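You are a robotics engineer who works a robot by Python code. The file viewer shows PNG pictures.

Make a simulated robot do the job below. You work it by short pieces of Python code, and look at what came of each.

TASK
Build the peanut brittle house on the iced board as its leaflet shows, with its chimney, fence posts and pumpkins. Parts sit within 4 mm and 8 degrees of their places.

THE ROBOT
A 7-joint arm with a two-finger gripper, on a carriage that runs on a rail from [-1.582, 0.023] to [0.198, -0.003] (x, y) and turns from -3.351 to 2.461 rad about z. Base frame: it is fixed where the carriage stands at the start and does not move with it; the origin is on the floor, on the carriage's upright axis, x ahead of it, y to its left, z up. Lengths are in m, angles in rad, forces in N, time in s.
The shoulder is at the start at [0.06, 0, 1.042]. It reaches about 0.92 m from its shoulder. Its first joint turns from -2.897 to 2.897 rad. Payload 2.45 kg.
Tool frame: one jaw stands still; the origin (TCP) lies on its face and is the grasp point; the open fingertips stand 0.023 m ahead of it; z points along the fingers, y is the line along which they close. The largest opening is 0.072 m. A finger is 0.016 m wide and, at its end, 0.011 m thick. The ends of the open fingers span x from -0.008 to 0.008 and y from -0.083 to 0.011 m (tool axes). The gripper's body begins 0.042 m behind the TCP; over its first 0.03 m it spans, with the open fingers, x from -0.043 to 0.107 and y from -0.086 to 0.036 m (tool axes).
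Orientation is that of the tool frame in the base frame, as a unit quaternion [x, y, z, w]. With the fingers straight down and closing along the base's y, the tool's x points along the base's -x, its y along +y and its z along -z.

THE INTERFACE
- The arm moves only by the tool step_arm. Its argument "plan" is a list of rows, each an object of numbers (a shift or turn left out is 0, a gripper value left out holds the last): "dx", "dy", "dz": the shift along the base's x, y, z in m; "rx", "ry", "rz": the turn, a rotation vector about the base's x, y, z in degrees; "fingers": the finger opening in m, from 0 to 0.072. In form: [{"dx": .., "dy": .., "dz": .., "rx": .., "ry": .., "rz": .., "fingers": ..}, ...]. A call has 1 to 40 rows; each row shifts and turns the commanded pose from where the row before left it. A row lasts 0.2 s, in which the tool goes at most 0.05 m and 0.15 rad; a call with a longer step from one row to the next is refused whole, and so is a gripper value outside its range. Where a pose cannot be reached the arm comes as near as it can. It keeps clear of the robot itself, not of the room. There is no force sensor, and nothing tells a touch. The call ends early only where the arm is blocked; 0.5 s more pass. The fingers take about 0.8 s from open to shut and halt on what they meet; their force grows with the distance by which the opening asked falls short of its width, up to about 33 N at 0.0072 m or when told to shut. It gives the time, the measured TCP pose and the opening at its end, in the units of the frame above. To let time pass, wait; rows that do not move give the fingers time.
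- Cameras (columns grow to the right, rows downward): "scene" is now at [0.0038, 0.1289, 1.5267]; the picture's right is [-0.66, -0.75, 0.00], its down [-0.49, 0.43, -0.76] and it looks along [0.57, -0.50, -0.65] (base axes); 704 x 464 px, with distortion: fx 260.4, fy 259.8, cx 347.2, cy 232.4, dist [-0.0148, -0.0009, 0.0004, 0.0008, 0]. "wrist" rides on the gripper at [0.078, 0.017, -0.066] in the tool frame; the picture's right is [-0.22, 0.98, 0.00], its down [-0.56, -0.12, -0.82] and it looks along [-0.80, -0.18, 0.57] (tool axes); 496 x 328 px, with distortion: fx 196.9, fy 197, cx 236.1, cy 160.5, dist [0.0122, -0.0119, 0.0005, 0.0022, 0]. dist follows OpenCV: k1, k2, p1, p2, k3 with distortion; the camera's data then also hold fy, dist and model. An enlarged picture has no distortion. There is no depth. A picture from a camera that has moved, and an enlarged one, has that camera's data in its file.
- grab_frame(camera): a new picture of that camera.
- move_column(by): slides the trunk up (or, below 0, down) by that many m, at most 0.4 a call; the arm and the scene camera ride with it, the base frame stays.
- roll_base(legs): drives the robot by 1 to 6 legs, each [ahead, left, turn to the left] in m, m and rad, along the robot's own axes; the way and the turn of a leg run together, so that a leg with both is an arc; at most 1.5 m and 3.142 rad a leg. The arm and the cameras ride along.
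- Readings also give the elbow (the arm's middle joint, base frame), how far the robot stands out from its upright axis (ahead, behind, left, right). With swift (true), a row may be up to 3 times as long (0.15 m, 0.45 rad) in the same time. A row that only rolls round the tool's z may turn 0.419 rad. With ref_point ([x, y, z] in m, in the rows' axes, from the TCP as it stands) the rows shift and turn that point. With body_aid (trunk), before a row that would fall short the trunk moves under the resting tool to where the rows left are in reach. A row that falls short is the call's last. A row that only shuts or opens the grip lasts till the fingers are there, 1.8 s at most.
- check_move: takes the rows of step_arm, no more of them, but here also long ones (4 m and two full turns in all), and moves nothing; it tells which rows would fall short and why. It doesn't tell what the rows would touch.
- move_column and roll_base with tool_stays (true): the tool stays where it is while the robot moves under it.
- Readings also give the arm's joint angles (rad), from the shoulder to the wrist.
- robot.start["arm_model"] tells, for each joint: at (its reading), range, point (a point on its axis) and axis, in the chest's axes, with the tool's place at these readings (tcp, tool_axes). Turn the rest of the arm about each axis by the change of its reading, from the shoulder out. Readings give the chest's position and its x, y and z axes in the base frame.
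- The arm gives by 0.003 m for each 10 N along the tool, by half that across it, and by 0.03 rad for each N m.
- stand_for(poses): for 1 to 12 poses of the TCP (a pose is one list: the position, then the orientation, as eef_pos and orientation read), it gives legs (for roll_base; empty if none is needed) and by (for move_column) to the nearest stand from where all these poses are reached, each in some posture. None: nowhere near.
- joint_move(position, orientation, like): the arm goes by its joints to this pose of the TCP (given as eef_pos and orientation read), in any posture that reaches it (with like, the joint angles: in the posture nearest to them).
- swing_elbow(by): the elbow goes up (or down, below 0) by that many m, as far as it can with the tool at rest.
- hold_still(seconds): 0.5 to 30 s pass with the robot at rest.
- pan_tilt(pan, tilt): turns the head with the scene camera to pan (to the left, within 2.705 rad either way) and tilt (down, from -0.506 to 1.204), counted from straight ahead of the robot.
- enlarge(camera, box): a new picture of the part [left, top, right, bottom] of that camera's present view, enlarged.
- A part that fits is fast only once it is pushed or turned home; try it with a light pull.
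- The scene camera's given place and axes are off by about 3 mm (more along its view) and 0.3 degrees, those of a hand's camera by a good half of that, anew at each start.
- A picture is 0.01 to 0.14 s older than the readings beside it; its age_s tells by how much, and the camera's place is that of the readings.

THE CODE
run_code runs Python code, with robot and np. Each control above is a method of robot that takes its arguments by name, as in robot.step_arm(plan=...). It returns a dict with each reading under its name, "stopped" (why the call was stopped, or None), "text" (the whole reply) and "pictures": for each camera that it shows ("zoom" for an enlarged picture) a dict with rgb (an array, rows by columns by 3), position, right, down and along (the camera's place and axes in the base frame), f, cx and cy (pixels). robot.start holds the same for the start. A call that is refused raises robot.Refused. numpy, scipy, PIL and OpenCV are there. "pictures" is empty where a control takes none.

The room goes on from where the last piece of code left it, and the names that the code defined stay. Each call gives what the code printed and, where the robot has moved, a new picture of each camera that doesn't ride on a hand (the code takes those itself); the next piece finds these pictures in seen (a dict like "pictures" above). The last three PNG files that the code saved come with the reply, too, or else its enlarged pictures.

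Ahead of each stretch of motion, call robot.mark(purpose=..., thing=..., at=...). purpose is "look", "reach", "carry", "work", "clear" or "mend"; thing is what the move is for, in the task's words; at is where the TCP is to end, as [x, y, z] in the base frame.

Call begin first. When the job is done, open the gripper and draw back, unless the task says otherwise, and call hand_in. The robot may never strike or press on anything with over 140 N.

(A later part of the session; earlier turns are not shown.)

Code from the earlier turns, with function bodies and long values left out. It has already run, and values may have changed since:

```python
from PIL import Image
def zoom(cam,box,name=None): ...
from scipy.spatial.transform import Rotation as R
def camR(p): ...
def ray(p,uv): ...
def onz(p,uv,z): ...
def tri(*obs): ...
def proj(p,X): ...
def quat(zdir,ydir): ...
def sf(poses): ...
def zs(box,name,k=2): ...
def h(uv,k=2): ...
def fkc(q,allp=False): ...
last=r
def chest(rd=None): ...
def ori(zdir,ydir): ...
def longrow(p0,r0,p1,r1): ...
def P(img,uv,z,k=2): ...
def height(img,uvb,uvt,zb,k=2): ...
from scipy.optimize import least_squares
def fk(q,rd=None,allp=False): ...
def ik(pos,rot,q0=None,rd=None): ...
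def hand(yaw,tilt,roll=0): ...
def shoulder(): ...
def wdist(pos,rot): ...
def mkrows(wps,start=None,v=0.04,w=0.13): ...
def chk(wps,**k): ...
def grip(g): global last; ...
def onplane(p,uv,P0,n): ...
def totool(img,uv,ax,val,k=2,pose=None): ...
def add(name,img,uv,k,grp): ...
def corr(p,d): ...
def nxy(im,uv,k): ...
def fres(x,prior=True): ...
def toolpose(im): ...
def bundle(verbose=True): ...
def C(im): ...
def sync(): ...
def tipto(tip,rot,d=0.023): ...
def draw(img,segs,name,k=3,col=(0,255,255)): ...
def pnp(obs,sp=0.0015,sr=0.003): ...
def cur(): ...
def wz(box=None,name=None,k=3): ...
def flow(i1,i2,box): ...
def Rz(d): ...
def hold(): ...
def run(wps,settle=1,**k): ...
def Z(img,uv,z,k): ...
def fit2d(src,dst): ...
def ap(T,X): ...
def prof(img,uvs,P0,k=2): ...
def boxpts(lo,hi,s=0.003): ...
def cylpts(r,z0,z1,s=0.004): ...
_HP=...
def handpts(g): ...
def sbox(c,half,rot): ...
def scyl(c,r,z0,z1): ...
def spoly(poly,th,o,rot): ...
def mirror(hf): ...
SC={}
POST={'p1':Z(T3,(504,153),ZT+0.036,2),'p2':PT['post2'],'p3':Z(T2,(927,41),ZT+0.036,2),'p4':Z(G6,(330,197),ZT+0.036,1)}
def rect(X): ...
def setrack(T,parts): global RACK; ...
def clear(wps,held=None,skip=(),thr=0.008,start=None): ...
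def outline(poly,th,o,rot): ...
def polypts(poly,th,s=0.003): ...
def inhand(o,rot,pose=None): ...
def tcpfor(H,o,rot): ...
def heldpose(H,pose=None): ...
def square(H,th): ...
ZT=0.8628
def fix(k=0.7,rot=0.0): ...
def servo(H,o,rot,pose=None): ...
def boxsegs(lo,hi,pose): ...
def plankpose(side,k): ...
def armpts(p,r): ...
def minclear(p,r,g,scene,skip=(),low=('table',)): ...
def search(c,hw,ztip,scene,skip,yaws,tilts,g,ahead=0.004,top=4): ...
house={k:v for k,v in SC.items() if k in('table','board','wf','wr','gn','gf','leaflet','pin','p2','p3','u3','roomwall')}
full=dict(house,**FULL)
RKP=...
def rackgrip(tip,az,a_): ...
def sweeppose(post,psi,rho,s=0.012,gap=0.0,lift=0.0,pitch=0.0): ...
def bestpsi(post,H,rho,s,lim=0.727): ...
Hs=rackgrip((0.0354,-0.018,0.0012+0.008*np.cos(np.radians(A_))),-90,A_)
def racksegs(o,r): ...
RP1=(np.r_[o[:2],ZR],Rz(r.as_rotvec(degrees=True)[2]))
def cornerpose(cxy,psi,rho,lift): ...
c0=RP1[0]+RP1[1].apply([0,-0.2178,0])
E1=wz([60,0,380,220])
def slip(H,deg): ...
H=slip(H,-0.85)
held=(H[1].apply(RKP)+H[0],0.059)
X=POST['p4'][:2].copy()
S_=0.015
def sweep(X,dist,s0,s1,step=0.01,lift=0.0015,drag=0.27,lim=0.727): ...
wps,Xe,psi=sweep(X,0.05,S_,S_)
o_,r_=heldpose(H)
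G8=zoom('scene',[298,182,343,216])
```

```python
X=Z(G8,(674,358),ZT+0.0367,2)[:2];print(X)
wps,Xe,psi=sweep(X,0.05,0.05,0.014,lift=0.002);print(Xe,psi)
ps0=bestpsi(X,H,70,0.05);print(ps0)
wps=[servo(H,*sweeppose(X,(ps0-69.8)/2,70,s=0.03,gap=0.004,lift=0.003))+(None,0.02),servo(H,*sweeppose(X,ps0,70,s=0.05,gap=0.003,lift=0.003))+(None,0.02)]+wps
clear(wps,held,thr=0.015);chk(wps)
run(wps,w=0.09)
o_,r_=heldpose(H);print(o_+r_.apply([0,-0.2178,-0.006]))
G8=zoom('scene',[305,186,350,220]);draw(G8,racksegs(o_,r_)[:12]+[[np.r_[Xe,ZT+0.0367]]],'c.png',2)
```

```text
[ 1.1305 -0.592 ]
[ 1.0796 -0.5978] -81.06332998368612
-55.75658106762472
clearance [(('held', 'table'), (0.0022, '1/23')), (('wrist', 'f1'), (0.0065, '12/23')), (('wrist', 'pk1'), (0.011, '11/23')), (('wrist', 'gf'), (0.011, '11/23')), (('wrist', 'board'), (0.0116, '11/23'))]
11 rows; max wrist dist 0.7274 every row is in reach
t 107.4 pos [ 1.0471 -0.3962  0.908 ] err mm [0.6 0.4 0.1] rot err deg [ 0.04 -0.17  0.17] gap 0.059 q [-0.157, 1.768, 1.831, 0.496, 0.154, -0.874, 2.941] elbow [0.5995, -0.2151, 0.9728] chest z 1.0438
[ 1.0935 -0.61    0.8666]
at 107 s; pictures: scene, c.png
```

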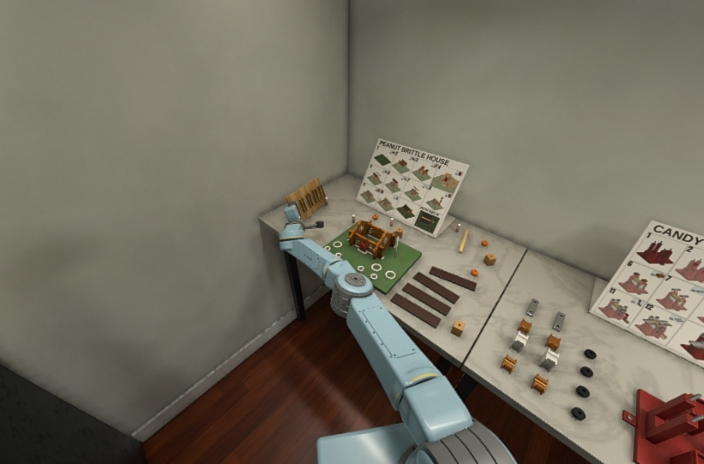

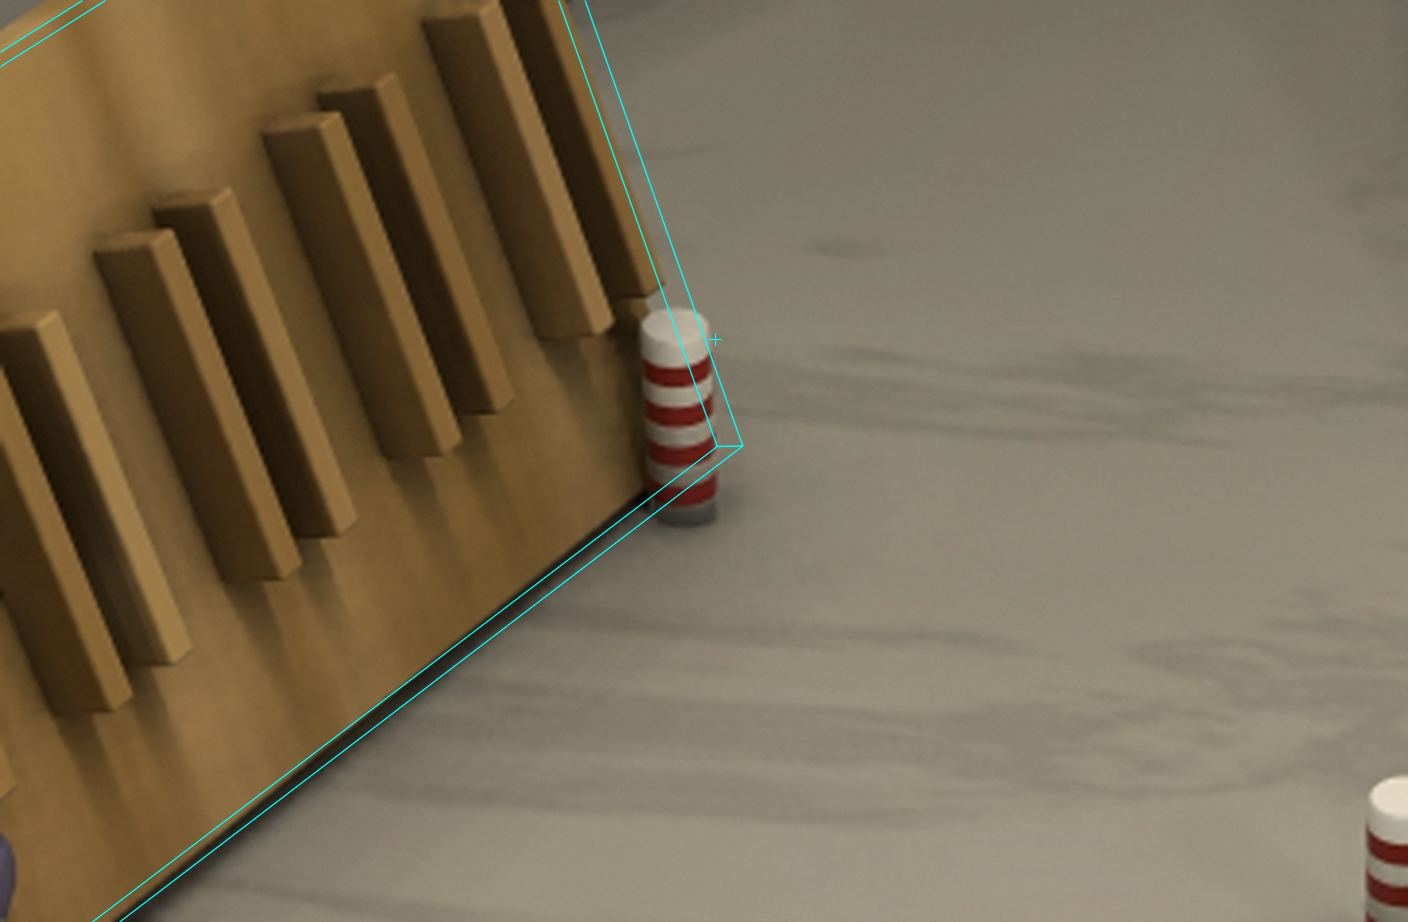

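```python
X=Z(G8,(675,325),ZT+0.0367,2)[:2];print(X)
def fitslip(H,obs):
    pose=cur()
    def f(x):
        Hn=slip(H,x[0]);Hn[0]=Hn[0]+x[1:4]*0.001;o_,r_=heldpose(Hn,pose)
        return np.concatenate([(proj(C(im),o_+r_.apply(Xr))[0]-h(uv,k)) for im,uv,k,Xr in obs]+[x[1:4]/0.7])
    s=least_squares(f,np.zeros(4));print('slip',s.x,np.round(s.fun,1));Hn=slip(H,s.x[0]);Hn[0]=Hn[0]+s.x[1:4]*0.001;return Hn
def railend(i,s_,far,top=0.013): return np.array([0.0354,(-0.0195,-0.0642,-0.1089,-0.1538,-0.1987)[i]-s_*0.0078-far*0.0025,top])
H2=fitslip(H,[(G8,(665,287),2,railend(4,1,1)),(G8,(614,323),2,railend(4,-1,1)),(G8,(516,398),2,railend(3,1,1)),(G8,(461,442),2,railend(3,-1,1)),(G8,(357,520),2,railend(2,1,1)),(G8,(301,563),2,railend(2,-1,1)),(G8,(192,650),2,railend(1,1,1)),(G8,(132,697),2,railend(1,-1,1))])
E1=wz([60,0,380,220]);draw(E1,racksegs(*heldpose(H2)),'b.png')
o_,r_=heldpose(H2);print(r_.inv().apply(np.r_[X,ZT+0.003]-o_),o_+r_.apply([0,-0.2178,-0.006]))
```

```text
[ 1.088  -0.5967]
slip [-3.0231  1.3331  0.3399  0.3893] [ 0.2 -2.4  0.1 -0.5 -0.3  0.4  0.2 -0.6  0.1  0.9 -0.3  1.5 -0.4  0.4 -0.4  0.3  1.9  0.5  0.6]
[-0.0015 -0.2032  0.0061] [ 1.1026 -0.6086  0.8629]
at 107 s; pictures: b.png
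```

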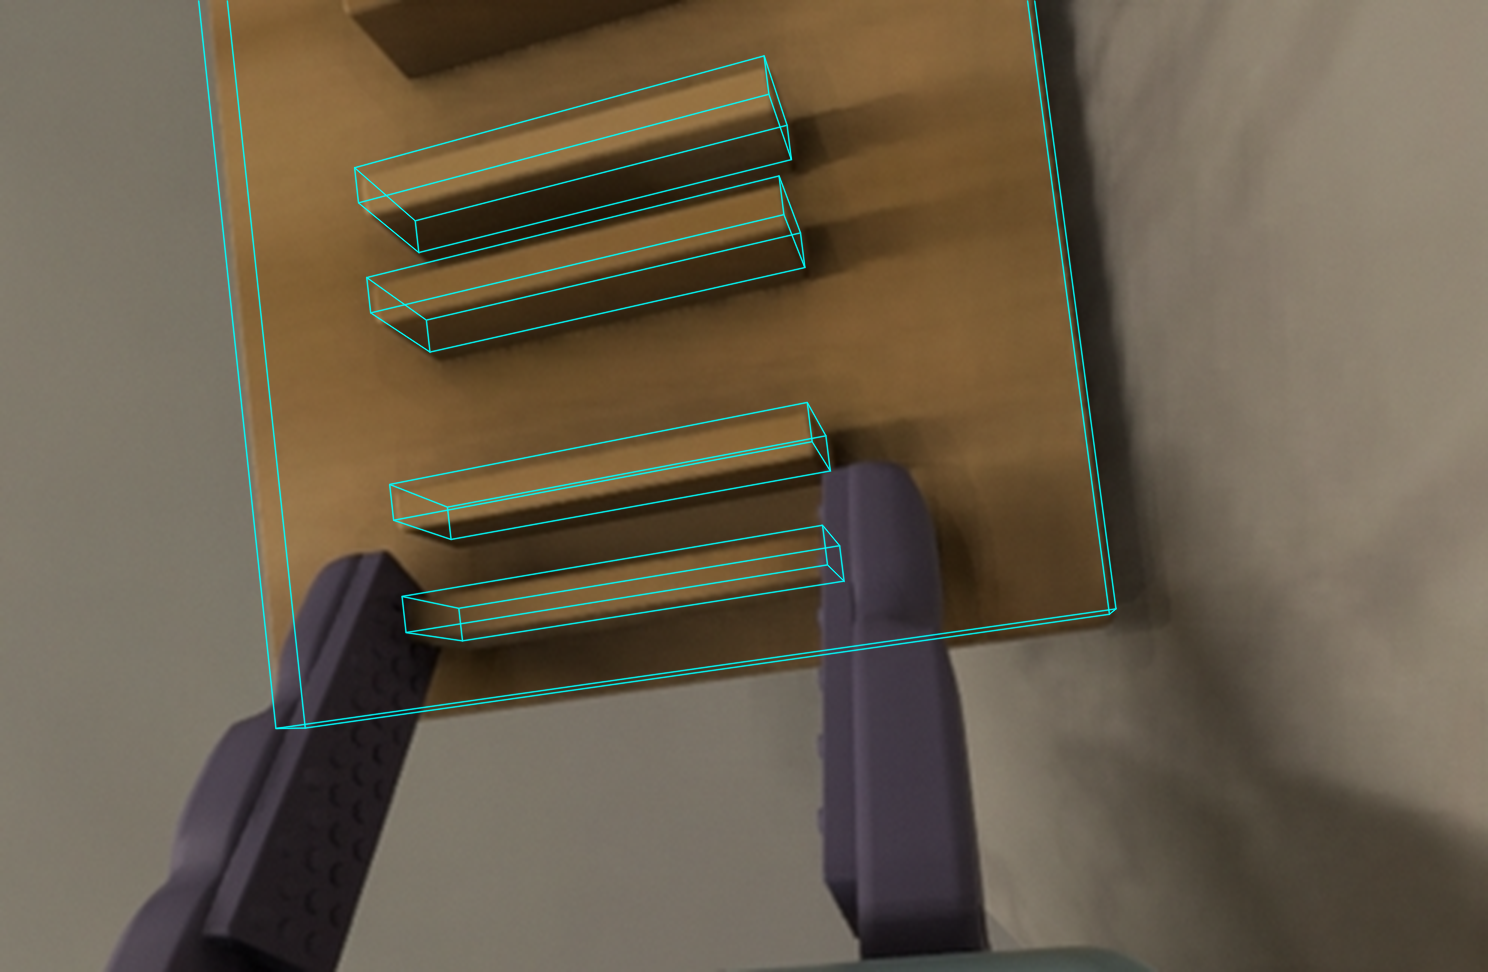

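```python
p=robot.grab_frame(camera='scene')['pictures']['scene']
Image.fromarray(p['rgb']).resize((1408,928),Image.LANCZOS).save('a.png')
zs([230,130,420,255],'b.png',2)
wz(None,'c.png',3)
print(last['joint angles'],cur())
```

```text
[-0.157, 1.768, 1.831, 0.496, 0.154, -0.874, 2.941] (array([ 1.0471, -0.3962,  0.908 ]), Rotation.from_matrix(array([[-0.6485, -0.3377,  0.6822],
                            [-0.7098, -0.0556, -0.7022],
                            [ 0.2751, -0.9396, -0.2036]])))
at 107 s; pictures: a.png, b.png, c.png
```

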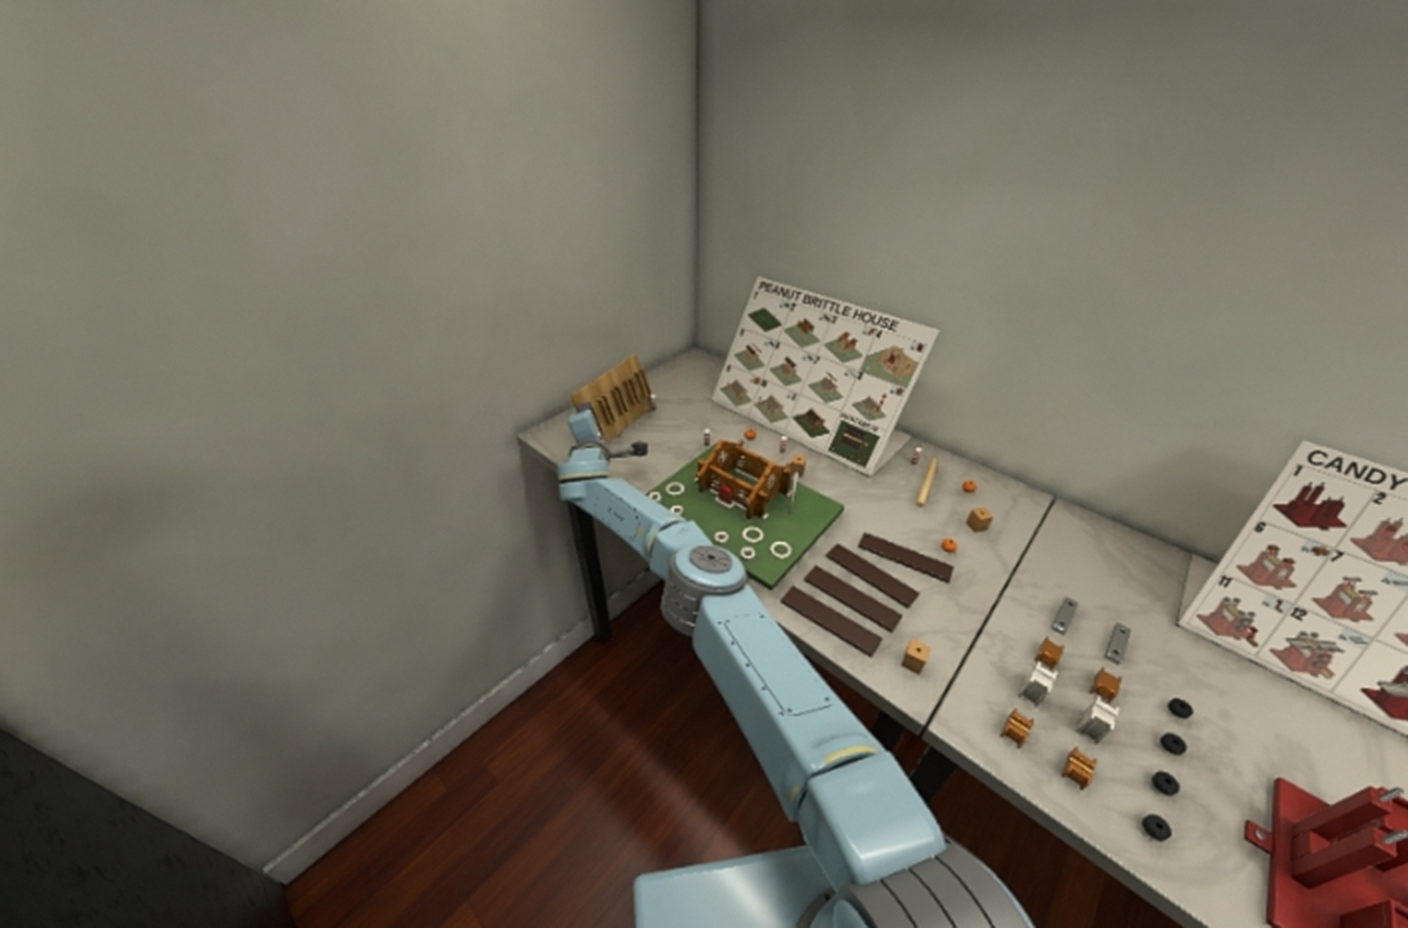

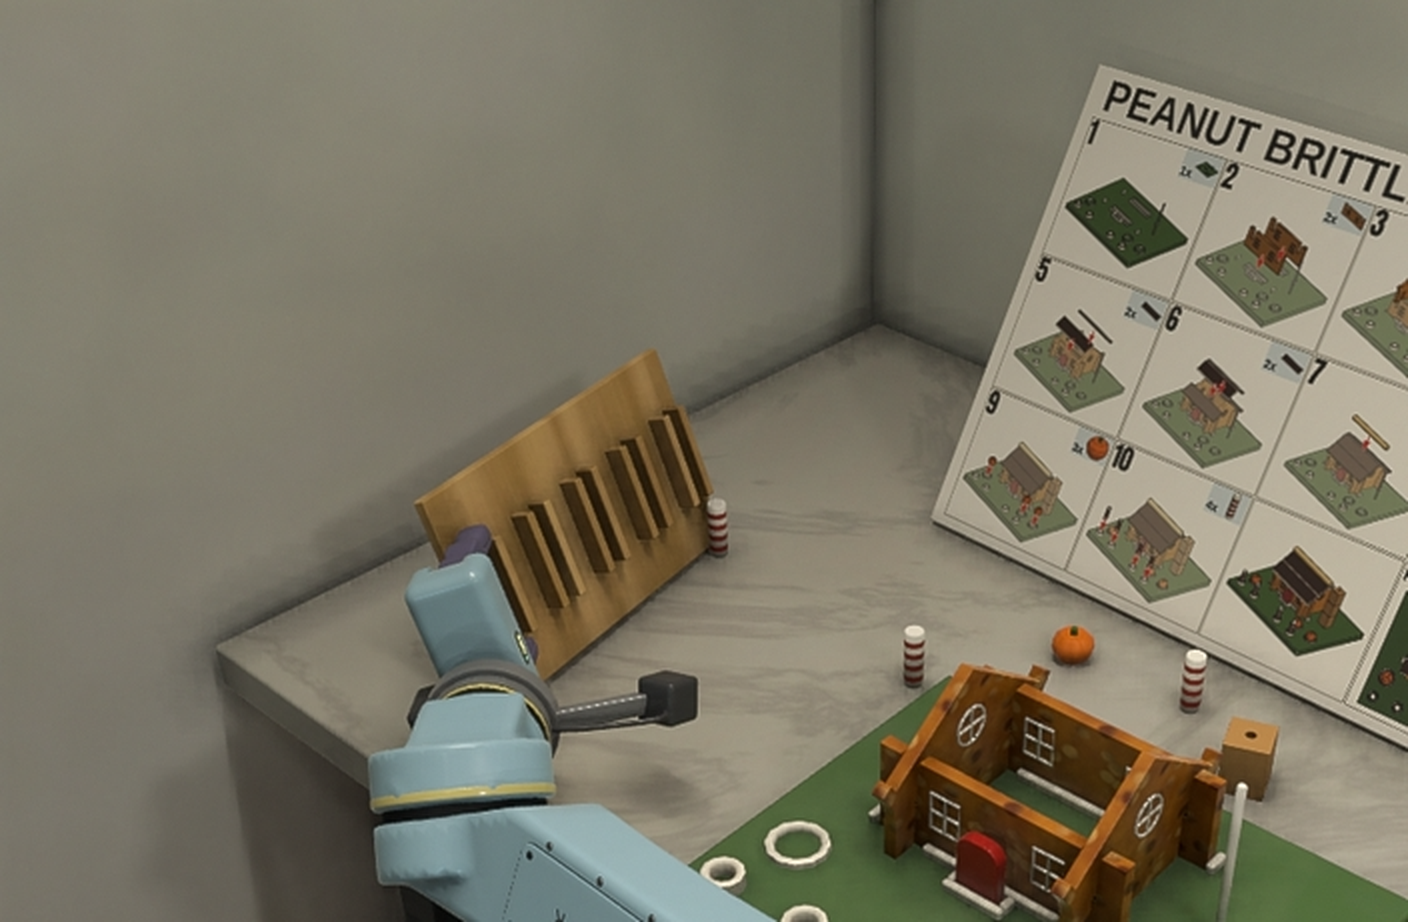

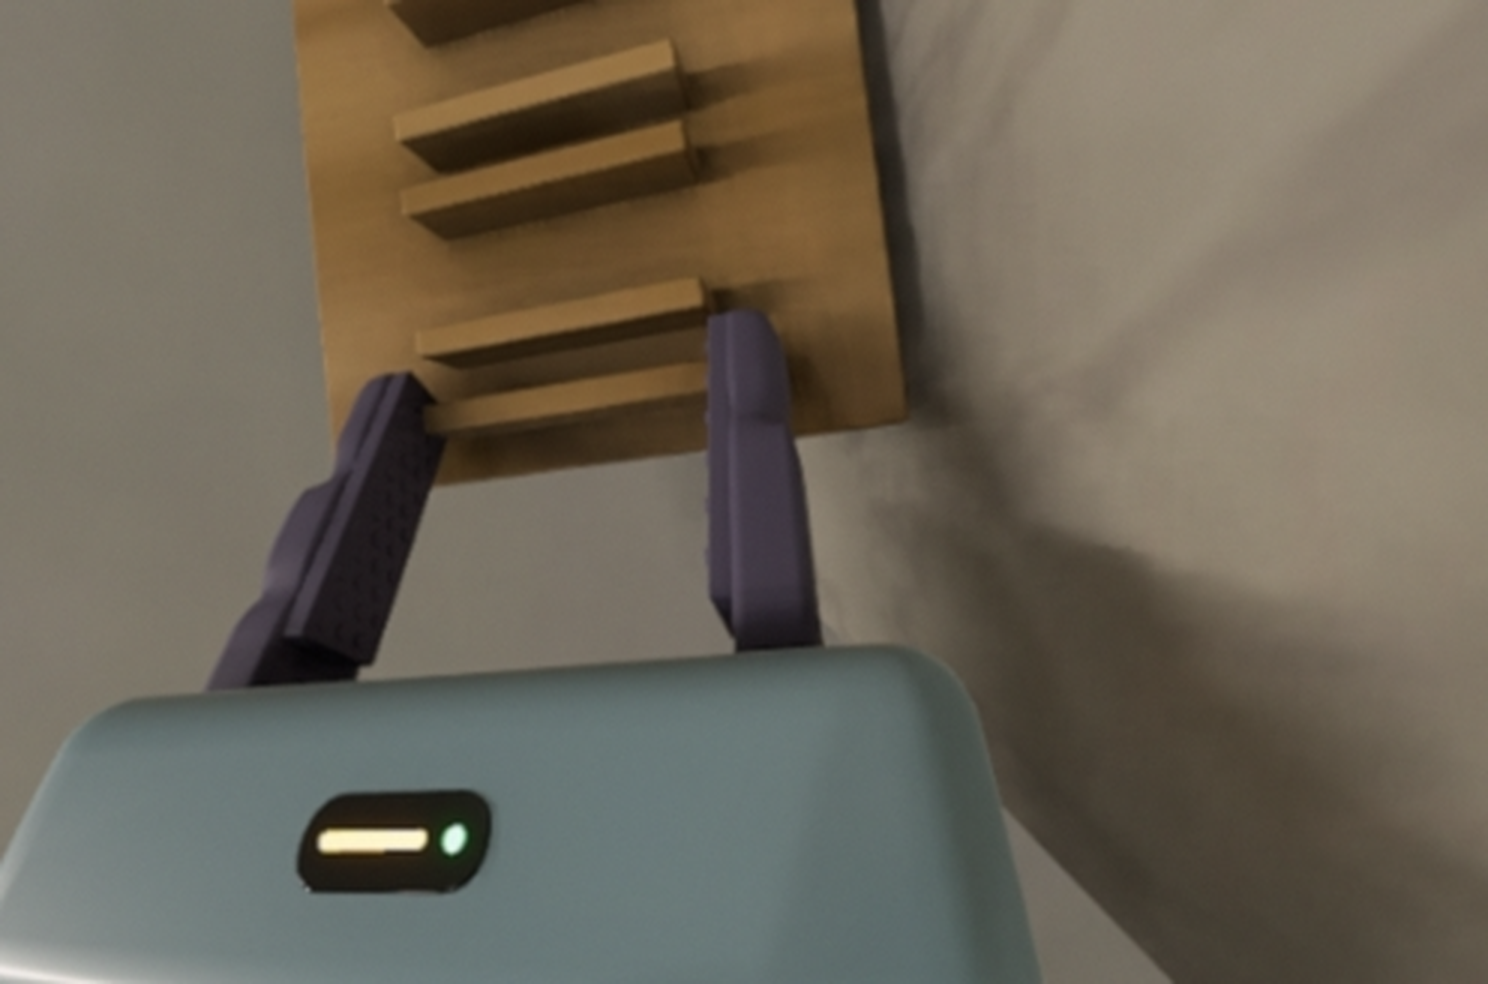

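```python
H=H2; held=(H[1].apply(RKP)+H[0],0.059)
X=np.array([1.088,-0.5967])
for dist in (0.04,0.08,0.10,0.12,0.14):
    wps,Xe,psi=sweep(X,dist,0.0146,0.0146,lift=0.003)
    print(dist,np.round(Xe,4),psi,round(np.linalg.norm(Xe-shoulder()[:2]),4),np.round(wps[-1][0],3))
    clear(wps,held,thr=0.015)
```

```text
0.04 [ 1.0485 -0.603 ] -85.31550889429067 0.9846 [ 1.032 -0.399  0.908]
clearance [(('held', 'table'), (0.0029, '1/5'))]
0.08 [ 1.0086 -0.6043] -92.25211872341178 0.9529 [ 1.016 -0.4    0.908]
clearance [(('held', 'table'), (0.0029, '1/9'))]
0.1 [ 0.9886 -0.6032] -95.92015754968702 0.9362 [ 1.01  -0.4    0.908]
clearance [(('held', 'table'), (0.0029, '1/11'))]
0.12 [ 0.9687 -0.6008] -99.04532115584927 0.9189 [ 1.001 -0.399  0.908]
clearance [(('held', 'table'), (0.0029, '1/13'))]
0.14 [ 0.949  -0.5973] -102.63433082613724 0.9012 [ 0.994 -0.398  0.908]
clearance [(('held', 'table'), (0.0029, '1/15'))]
at 107 s; pictures: none, as the robot has not moved
```

```python
print(list(house.keys()));print(list(full.keys()))
for dist in (0.14,0.15,0.16,0.17):
    wps,Xe,psi=sweep(X,dist,0.0146,0.0146,lift=0.003)
    print(dist,np.round(Xe,4),psi,round(np.linalg.norm(Xe-shoulder()[:2]),4))
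    print('  ',search(Xe,0.0065,ZT+0.018,house,('p2','p4'),range(-66,-20,4),range(20,46,2),0.025,ahead=0.002,top=2))
```

```text
['table', 'roomwall', 'board', 'pin', 'p2', 'p3', 'u3', 'leaflet', 'wr', 'wf', 'gn', 'gf']
['table', 'roomwall', 'board', 'pin', 'p2', 'p3', 'u3', 'leaflet', 'wr', 'wf', 'gn', 'gf', 'roof10', 'roof11', 'roof-10', 'roof-11', 'ridge', 'chim']
0.14 [ 0.949  -0.5973] -102.63433082613724 0.9012
   [(np.float64(-0.0101), -54, 26, np.float64(0.728), ('arm', 'gf')), (np.float64(-0.015), -54, 24, np.float64(0.726), ('arm', 'wf'))]
0.15 [ 0.9393 -0.5952] -103.91079250444426 0.8922
   [(np.float64(0.0011), -58, 30, np.float64(0.728), ('wrist', 'gf')), (np.float64(-0.0016), -58, 28, np.float64(0.726), ('arm', 'wf'))]
0.16 [ 0.9296 -0.5928] -105.67983736255601 0.8831
   [(np.float64(0.0033), -62, 32, np.float64(0.727), ('wrist', 'gf')), (np.float64(0.0027), -58, 36, np.float64(0.729), ('wrist', 'gf'))]
0.17 [ 0.92   -0.5901] -107.43600351128563 0.8739
   [(np.float64(0.0086), -66, 36, np.float64(0.729), ('wrist', 'gf')), (np.float64(0.0061), -66, 34, np.float64(0.726), ('wrist', 'gf'))]
at 107 s; pictures: none, as the robot has not moved
```

```python
for k_,v_ in _HP.items(): print(k_,np.round(v_.min(0),3),np.round(v_.max(0),3),len(v_))
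im=zs([262,190,372,300],'a.png',2)
tp,tr=cur()
P_,Rr,ps=fk(np.array(last['joint angles']),allp=True)
print(np.round(ps,4))
print(robot.start['arm_model'])
th=np.linspace(0,2*np.pi,40)
segs=[]
for z_,r_ in ((_HP['wrist'][:,2].max(),0.052),(_HP['wrist'][:,2].min(),0.052)):
    segs.append(tp+tr.apply(np.c_[r_*np.cos(th),r_*np.sin(th),np.full(40,z_)]))
segs+= [[p_] for p_ in ps]
segs.append(ps[3:])
draw(im,segs,'b.png',2)
```

```text
body [-0.021 -0.081 -0.1  ] [ 0.021  0.029 -0.044] 1578
box [-0.043 -0.016 -0.091] [-0.02   0.016 -0.043] 360
cam [ 0.066  0.    -0.1  ] [ 0.107  0.036 -0.05 ] 414
ring [-0.037 -0.037 -0.125] [ 0.037  0.037 -0.088] 522
wrist [-0.052 -0.052 -0.23 ] [ 0.052  0.052 -0.13 ] 864
[[ 0.2401 -0.0408  0.8754]
 [ 0.2402 -0.0408  1.0438]
 [ 0.3428 -0.1018  1.02  ]
 [ 0.603  -0.2131  0.9739]
 [ 0.7036 -0.2553  0.9564]
 [ 0.9234 -0.2678  0.9448]
 [ 0.9712 -0.317   0.9306]]
{'at': [0.67195, 0.04957, -0.16109, 1.81671, -0.43424, 1.51687, -1.27776], 'range': [[-2.86234, 2.86234], [-1.46608, 2.05949], [-2.56563, 2.56563], [0.03491, 2.56563], [-2.86234, 2.86234], [-2.86234, 2.86234], [-3.00197, 3.00197]], 'point': [[0.06, 0.0, -0.1684], [0.06, 0.0, 0.0], [0.0647, -0.0037, 0.1216], [0.1015, -0.0408, 0.4035], [0.1757, -0.1224, 0.41], [0.3172, -0.2788, 0.3459], [0.3172, -0.2788, 0.2759]], 'axis': [[0.0, 0.0, -1.0], [0.6225, 0.7826, 0.0], [0.0388, -0.0308, 0.9988], [0.7399, 0.6727, -0.008], [0.642, -0.7095, -0.2907], [0.829, 0.2501, -0.5002], [0.0, 0.0, -1.0]], 'slides': [False, False, False, False, False, False, False], 'tcp': [0.3172, -0.2788, 0.1643], 'tool_axes': [[-1.0, 0.0, 0.0], [0.0, 1.0, 0.0], [0.0, 0.0, -1.0]]}
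at 107 s; pictures: a.png, b.png
```

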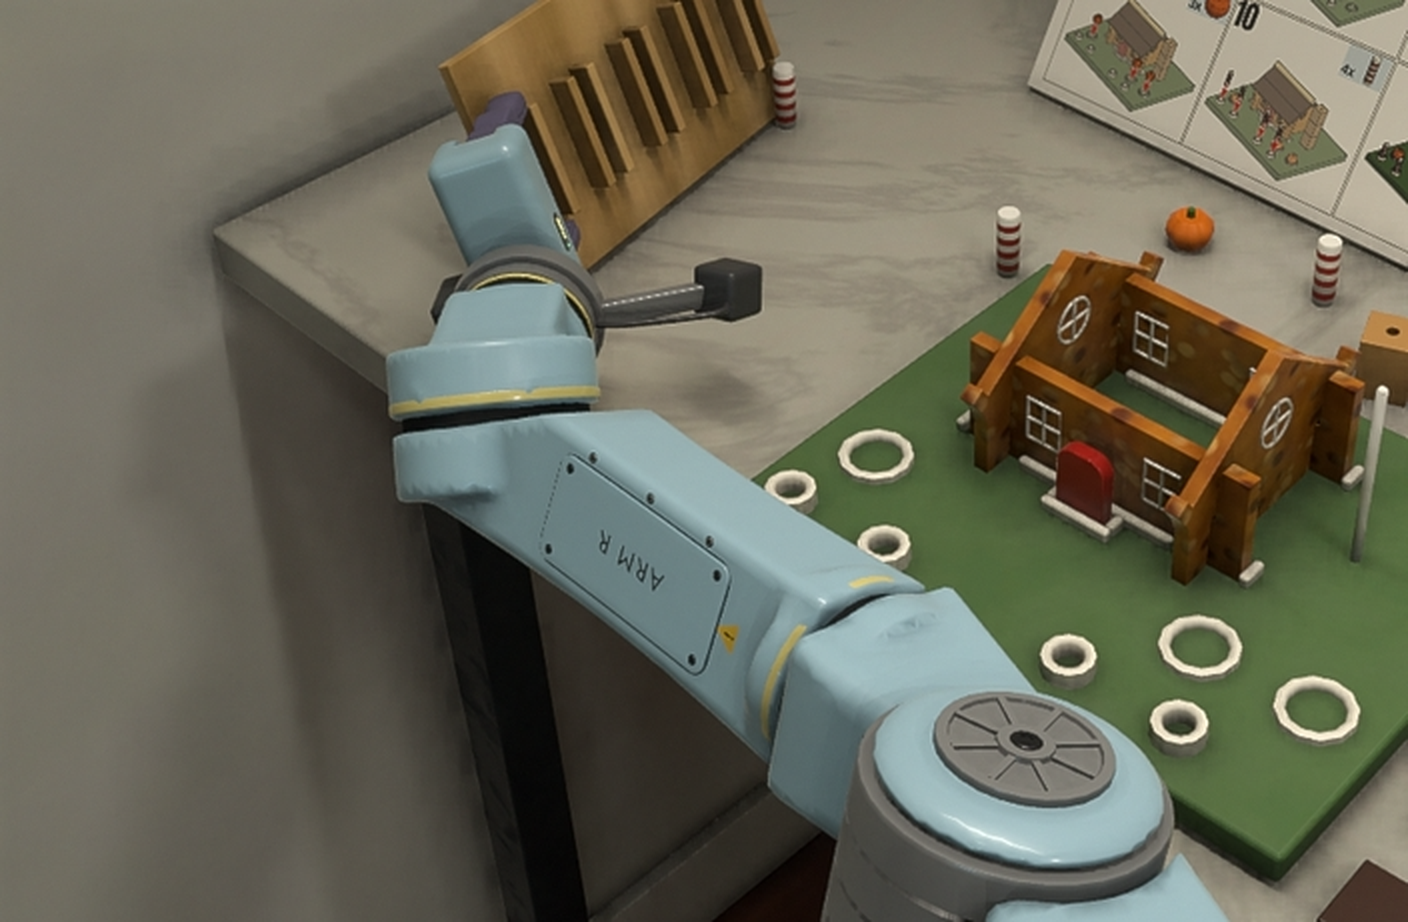

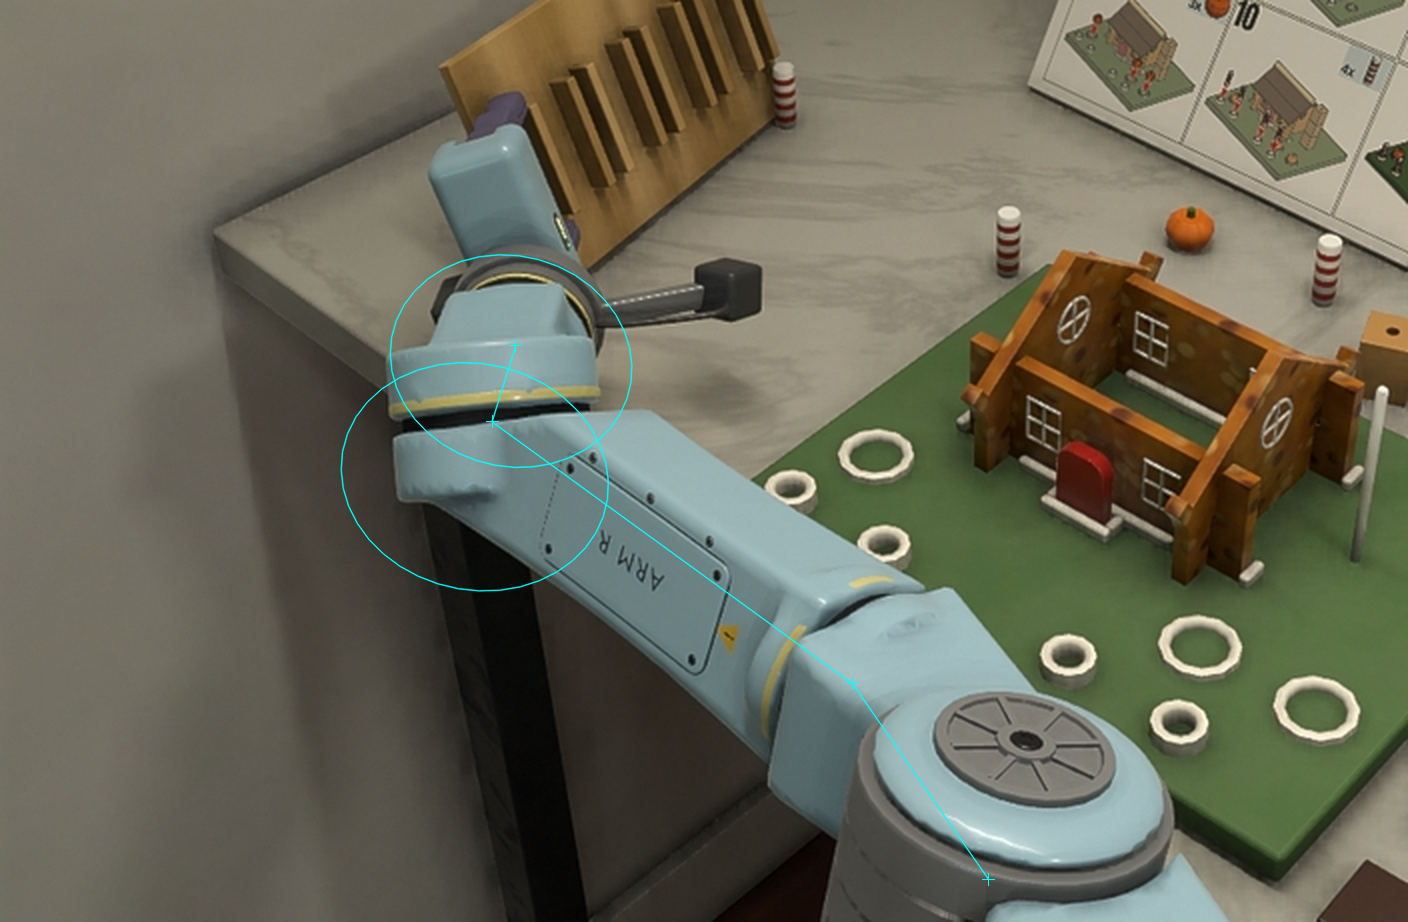

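```python
def axes(q,rd=None):
    cp,ca=chest(rd);P_,Rr,ps,ax=fkc(q,True);return cp+ps@ca,ax@ca
def circ(c,a,r,n=40):
    u=np.cross(a,[0,0,1.0]);u/=np.linalg.norm(u);v=np.cross(a,u);t=np.linspace(0,2*np.pi,n);return c+r*(np.outer(np.cos(t),u)+np.outer(np.sin(t),v))
ps,ax=axes(np.array(last['joint angles']));print(np.round(ax,3))
segs=[circ(ps[5]+ax[5]*t,ax[5],0.041) for t in (-0.033,0,0.033)]
segs+=[circ(ps[5]-ax[4]*t,ax[4],0.045) for t in (0.05,0.12,0.19)]
segs+=[circ(ps[3]+ax[3]*t,ax[3],0.05) for t in (-0.06,0.06)]
draw(im,segs,'b.png',2)
```

```text
[[-0.     0.    -1.   ]
 [ 0.511  0.86  -0.   ]
 [ 0.843 -0.501 -0.196]
 [ 0.032 -0.318  0.948]
 [ 0.997 -0.057 -0.052]
 [ 0.516 -0.426  0.743]
 [ 0.683 -0.702 -0.204]]
at 107 s; pictures: b.png
```

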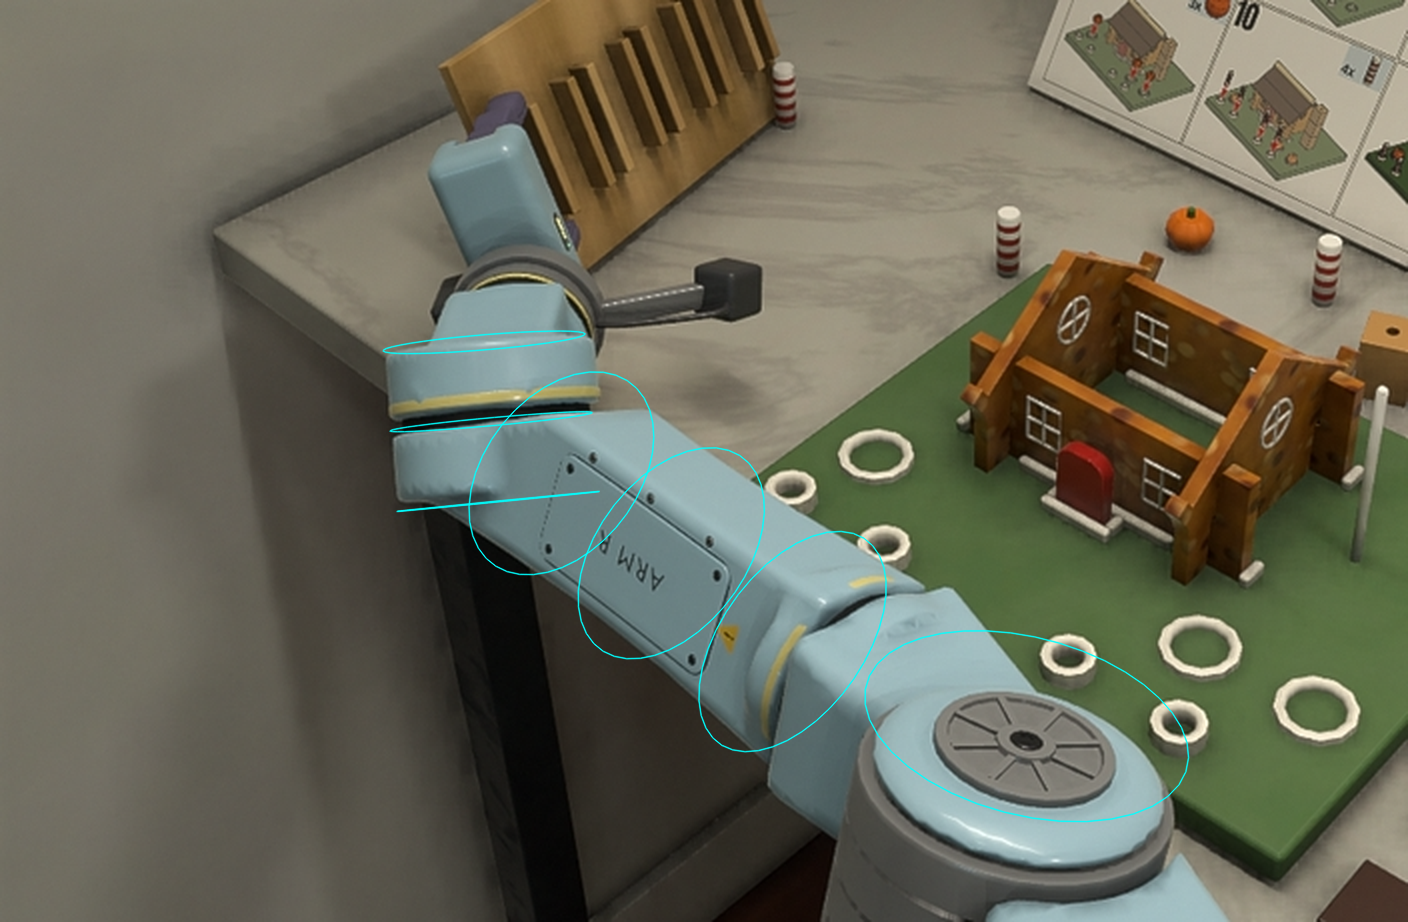

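```python
def cylax(c,a,r,t0,t1,s=0.008,caps=True):
    u=np.cross(a,[0.3,0.2,1.0]);u/=np.linalg.norm(u);v=np.cross(a,u);th=np.linspace(0,2*np.pi,int(2*np.pi*r/s),endpoint=False)
    ring=np.outer(np.cos(th),u)+np.outer(np.sin(th),v);P_=[c+a*t+r*ring for t in np.linspace(t0,t1,max(2,int(abs(t1-t0)/s)))]
    if caps: P_+=[c+a*t+r*f*ring for t in (t0,t1) for f in (0.33,0.66)]
    return np.vstack(P_)
def linkpts(q,rd=None):
    ps,ax=axes(q,rd)
    return dict(disc=cylax(ps[5],ax[5],0.043,-0.031,0.033),link=cylax(ps[5],ax[6],0.036,0,0.07,caps=False),fore=cylax(ps[5],ax[4],0.047,-0.22,-0.035,caps=False),
                fore2=cylax(ps[4],ax[4],0.05,-0.1,0,caps=False),elbow=cylax(ps[3],ax[3],0.055,-0.06,0.06))
HP0=dict(_HP);_HP.pop('wrist')
def poseclear(p,r,g,scene,skip=(),q0=None,rd=None,low=('table',),top=2,heldp=None):
    q,e=ik(p,r,q0,rd);d_={hn:r.apply(X[::2])+p for hn,X in handpts(g).items()};d_.update(linkpts(q,rd));out=[]
    if heldp is not None: d_['held']=r.apply(heldp)+p
    for hn,Xw in d_.items():
        cc=Xw.mean(0);rad=np.linalg.norm(Xw-cc,axis=1).max()
        for sn,f in scene.items():
            if sn in skip or f(cc[None])[0]>rad+0.03 or (hn in('fix','mov') and sn in low): continue
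            out.append((round(float(f(Xw).min()),4),hn,sn))
    return sorted(out)[:top] or [(0.03,'','')],q,e
def pickpose(c,hw,ztip,y,a_,ahead=0.003,side=0.001):
    r=hand(y,a_);M=r.as_matrix();fw=np.array([np.cos(np.radians(y)),np.sin(np.radians(y)),0])
    tip=np.r_[c[:2],ztip+0.008*np.cos(np.radians(a_))]+M[:,1]*(hw+side)+fw*ahead;return tipto(tip,r),r
def search2(c,hw,ztip,scene,skip,yaws,tilts,g,ahead=0.003,top=3,lim=0.728,q0=None):
    out=[]
    for y in yaws:
        ok=[a_ for a_ in tilts if wdist(*pickpose(c,hw,ztip,y,a_,ahead))<=lim]
        for a_ in ok[-2:]:
            p,r=pickpose(c,hw,ztip,y,a_,ahead);cl,q,e=poseclear(p,r,g,scene,skip,q0=q0)
            out.append((cl[0][0],y,a_,round(float(wdist(p,r)),3),cl,np.round(q,2).tolist(),round(e,4)))
    out=sorted(out,key=lambda t:-t[0])[:top]
    for o in out: print('   ',o)
    return out
qn=np.array([0.1,1.6,1.8,0.4,0.5,-0.9,1.3])
for dist in (0.14,0.15,0.16,0.17):
    wps,Xe,psi=sweep(X,dist,0.0146,0.0146,lift=0.003)
    print(dist,np.round(Xe,4),psi,round(np.linalg.norm(Xe-shoulder()[:2]),4))
    for nm,sc in (('house',house),('full',full)):
        print(nm);search2(Xe,0.0065,ZT+0.018,sc,('p2','p4'),range(-74,-44,3),range(20,46,2),0.025,ahead=0.002,top=1,q0=qn)
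print('p2');search2(np.array([0.9048,-0.5756]),0.0065,ZT+0.018,full,('p2','p4'),range(-84,-44,3),range(20,50,2),0.025,ahead=0.002,top=3,q0=qn)
print('u3');search2(np.array([0.8488,-0.6555]),0.014,ZT+0.004,house,('u3',),range(-72,-20,3),range(20,60,2),0.04,ahead=0.002,top=3,q0=qn)
```

```text
0.14 [ 0.949  -0.5973] -102.63433082613724 0.9012
house
    (-0.0019, -50, 28, 0.728, [(-0.0019, 'disc', 'gf'), (-0.0005, 'disc', 'wf')], [0.13, 1.72, 1.86, 0.47, 0.72, -0.79, 1.06], np.float64(0.0))
full
    (-0.0036, -56, 20, 0.725, [(-0.0036, 'fore', 'wf'), (-0.0036, 'link', 'roof11')], [0.13, 1.74, 1.79, 0.53, 0.44, -0.84, 1.44], np.float64(0.0))
0.15 [ 0.9393 -0.5952] -103.91079250444426 0.8922
house
    (0.0063, -53, 32, 0.727, [(0.0063, 'disc', 'gf'), (0.0074, 'box', 'board')], [0.14, 1.71, 1.9, 0.49, 0.77, -0.92, 1.09], np.float64(0.0))
full
    (-0.0022, -59, 28, 0.727, [(-0.0022, 'fore', 'roof10'), (-0.0015, 'fore', 'roof11')], [0.11, 1.72, 1.86, 0.49, 0.63, -0.97, 1.31], np.float64(0.0))
0.16 [ 0.9296 -0.5928] -105.67983736255601 0.8831
house
    (0.012, -56, 36, 0.727, [(0.012, 'link', 'gf'), (0.0126, 'box', 'board')], [0.13, 1.7, 1.94, 0.49, 0.82, -1.04, 1.11], np.float64(0.0))
full
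    (0.0029, -65, 28, 0.726, [(0.0029, 'box', 'board'), (0.0032, 'fore', 'roof10')], [0.1, 1.72, 1.87, 0.51, 0.59, -1.1, 1.45], np.float64(0.0))
0.17 [ 0.92   -0.5901] -107.43600351128563 0.8739
house
    (0.0152, -62, 38, 0.727, [(0.0152, 'box', 'board'), (0.0172, 'link', 'gf')], [0.11, 1.7, 1.96, 0.49, 0.81, -1.16, 1.23], np.float64(0.0))
full
    (0.0074, -68, 32, 0.726, [(0.0074, 'box', 'board'), (0.008, 'ring', 'roof11')], [-0.11, 1.64, 1.93, 0.03, 0.66, -0.94, 1.25], np.float64(0.002))
p2
    (0.0065, -78, 32, 0.724, [(0.0065, 'fix', 'board'), (0.0074, 'box', 'board')], [0.07, 1.73, 1.94, 0.54, 0.64, -1.43, 1.67], np.float64(0.0))
    (0.0065, -78, 34, 0.727, [(0.0065, 'fix', 'board'), (0.01, 'box', 'board')], [0.05, 1.71, 1.95, 0.5, 0.67, -1.42, 1.64], np.float64(0.0))
    (0.0065, -75, 36, 0.723, [(0.0065, 'fix', 'board'), (0.0097, 'ring', 'roof11')], [0.09, 1.72, 1.96, 0.56, 0.72, -1.42, 1.58], np.float64(0.0))
u3
    (0.0024, -45, 46, 0.726, [(0.0024, 'fore', 'pin'), (0.0088, 'fore', 'gn')], [0.32, 1.72, 2.11, 0.52, 1.14, -1.1, 0.57], np.float64(0.0))
    (0.0016, -42, 44, 0.722, [(0.0016, 'fore', 'pin'), (0.0053, 'body', 'wr')], [0.35, 1.74, 2.09, 0.58, 1.16, -1.06, 0.52], np.float64(0.0))
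    (0.0014, -48, 46, 0.725, [(0.0014, 'fore', 'pin'), (0.0055, 'fore', 'gn')], [0.31, 1.72, 2.08, 0.53, 1.11, -1.12, 0.66], np.float64(0.0))
at 107 s; pictures: none, as the robot has not moved
```

```python
wps,Xe,psi=sweep(X,0.11,0.0146,0.0146,lift=0.0025)
clear(wps,held,thr=0.015);chk(wps,w=0.09)
robot.mark(purpose='work',thing='far fence post (swept into reach with the empty rack)',at=[float(v) for v in wps[-1][0]])
run(wps,w=0.09)
print(Xe,psi,last['joint angles'],last['stopped'])
im=zs([290,170,390,236],'a.png',2)
o_,r_=heldpose(H)
draw(im,racksegs(o_,r_)+[circ(np.r_[Xe,ZT+zz],np.array([1e-6,0,1.0]),0.0065) for zz in (0,0.0365)],'b.png',2)
print(o_+r_.apply([0,-0.2178,-0.006]),o_+r_.apply([0,0,-0.006]))
```

```text
clearance [(('held', 'table'), (0.0024, '1/12'))]
12 rows; max wrist dist 0.7263 every row is in reach
t 110.1 pos [ 1.0069 -0.3993  0.9063] err mm [ 0.8 -0.  -0.9] rot err deg [0.06 0.01 0.22] gap 0.059 q [-0.257, 1.868, 2.334, 0.497, -0.199, -1.271, 3.026] elbow [0.6096, -0.1832, 0.9507] chest z 1.0438
[ 0.9787 -0.6022] -97.73828540415934 [-0.257, 1.868, 2.334, 0.497, -0.199, -1.271, 3.026] None
[ 0.9889 -0.6187  0.8641] [ 1.0181 -0.4028  0.8643]
at 110 s; pictures: scene, a.png, b.png
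```

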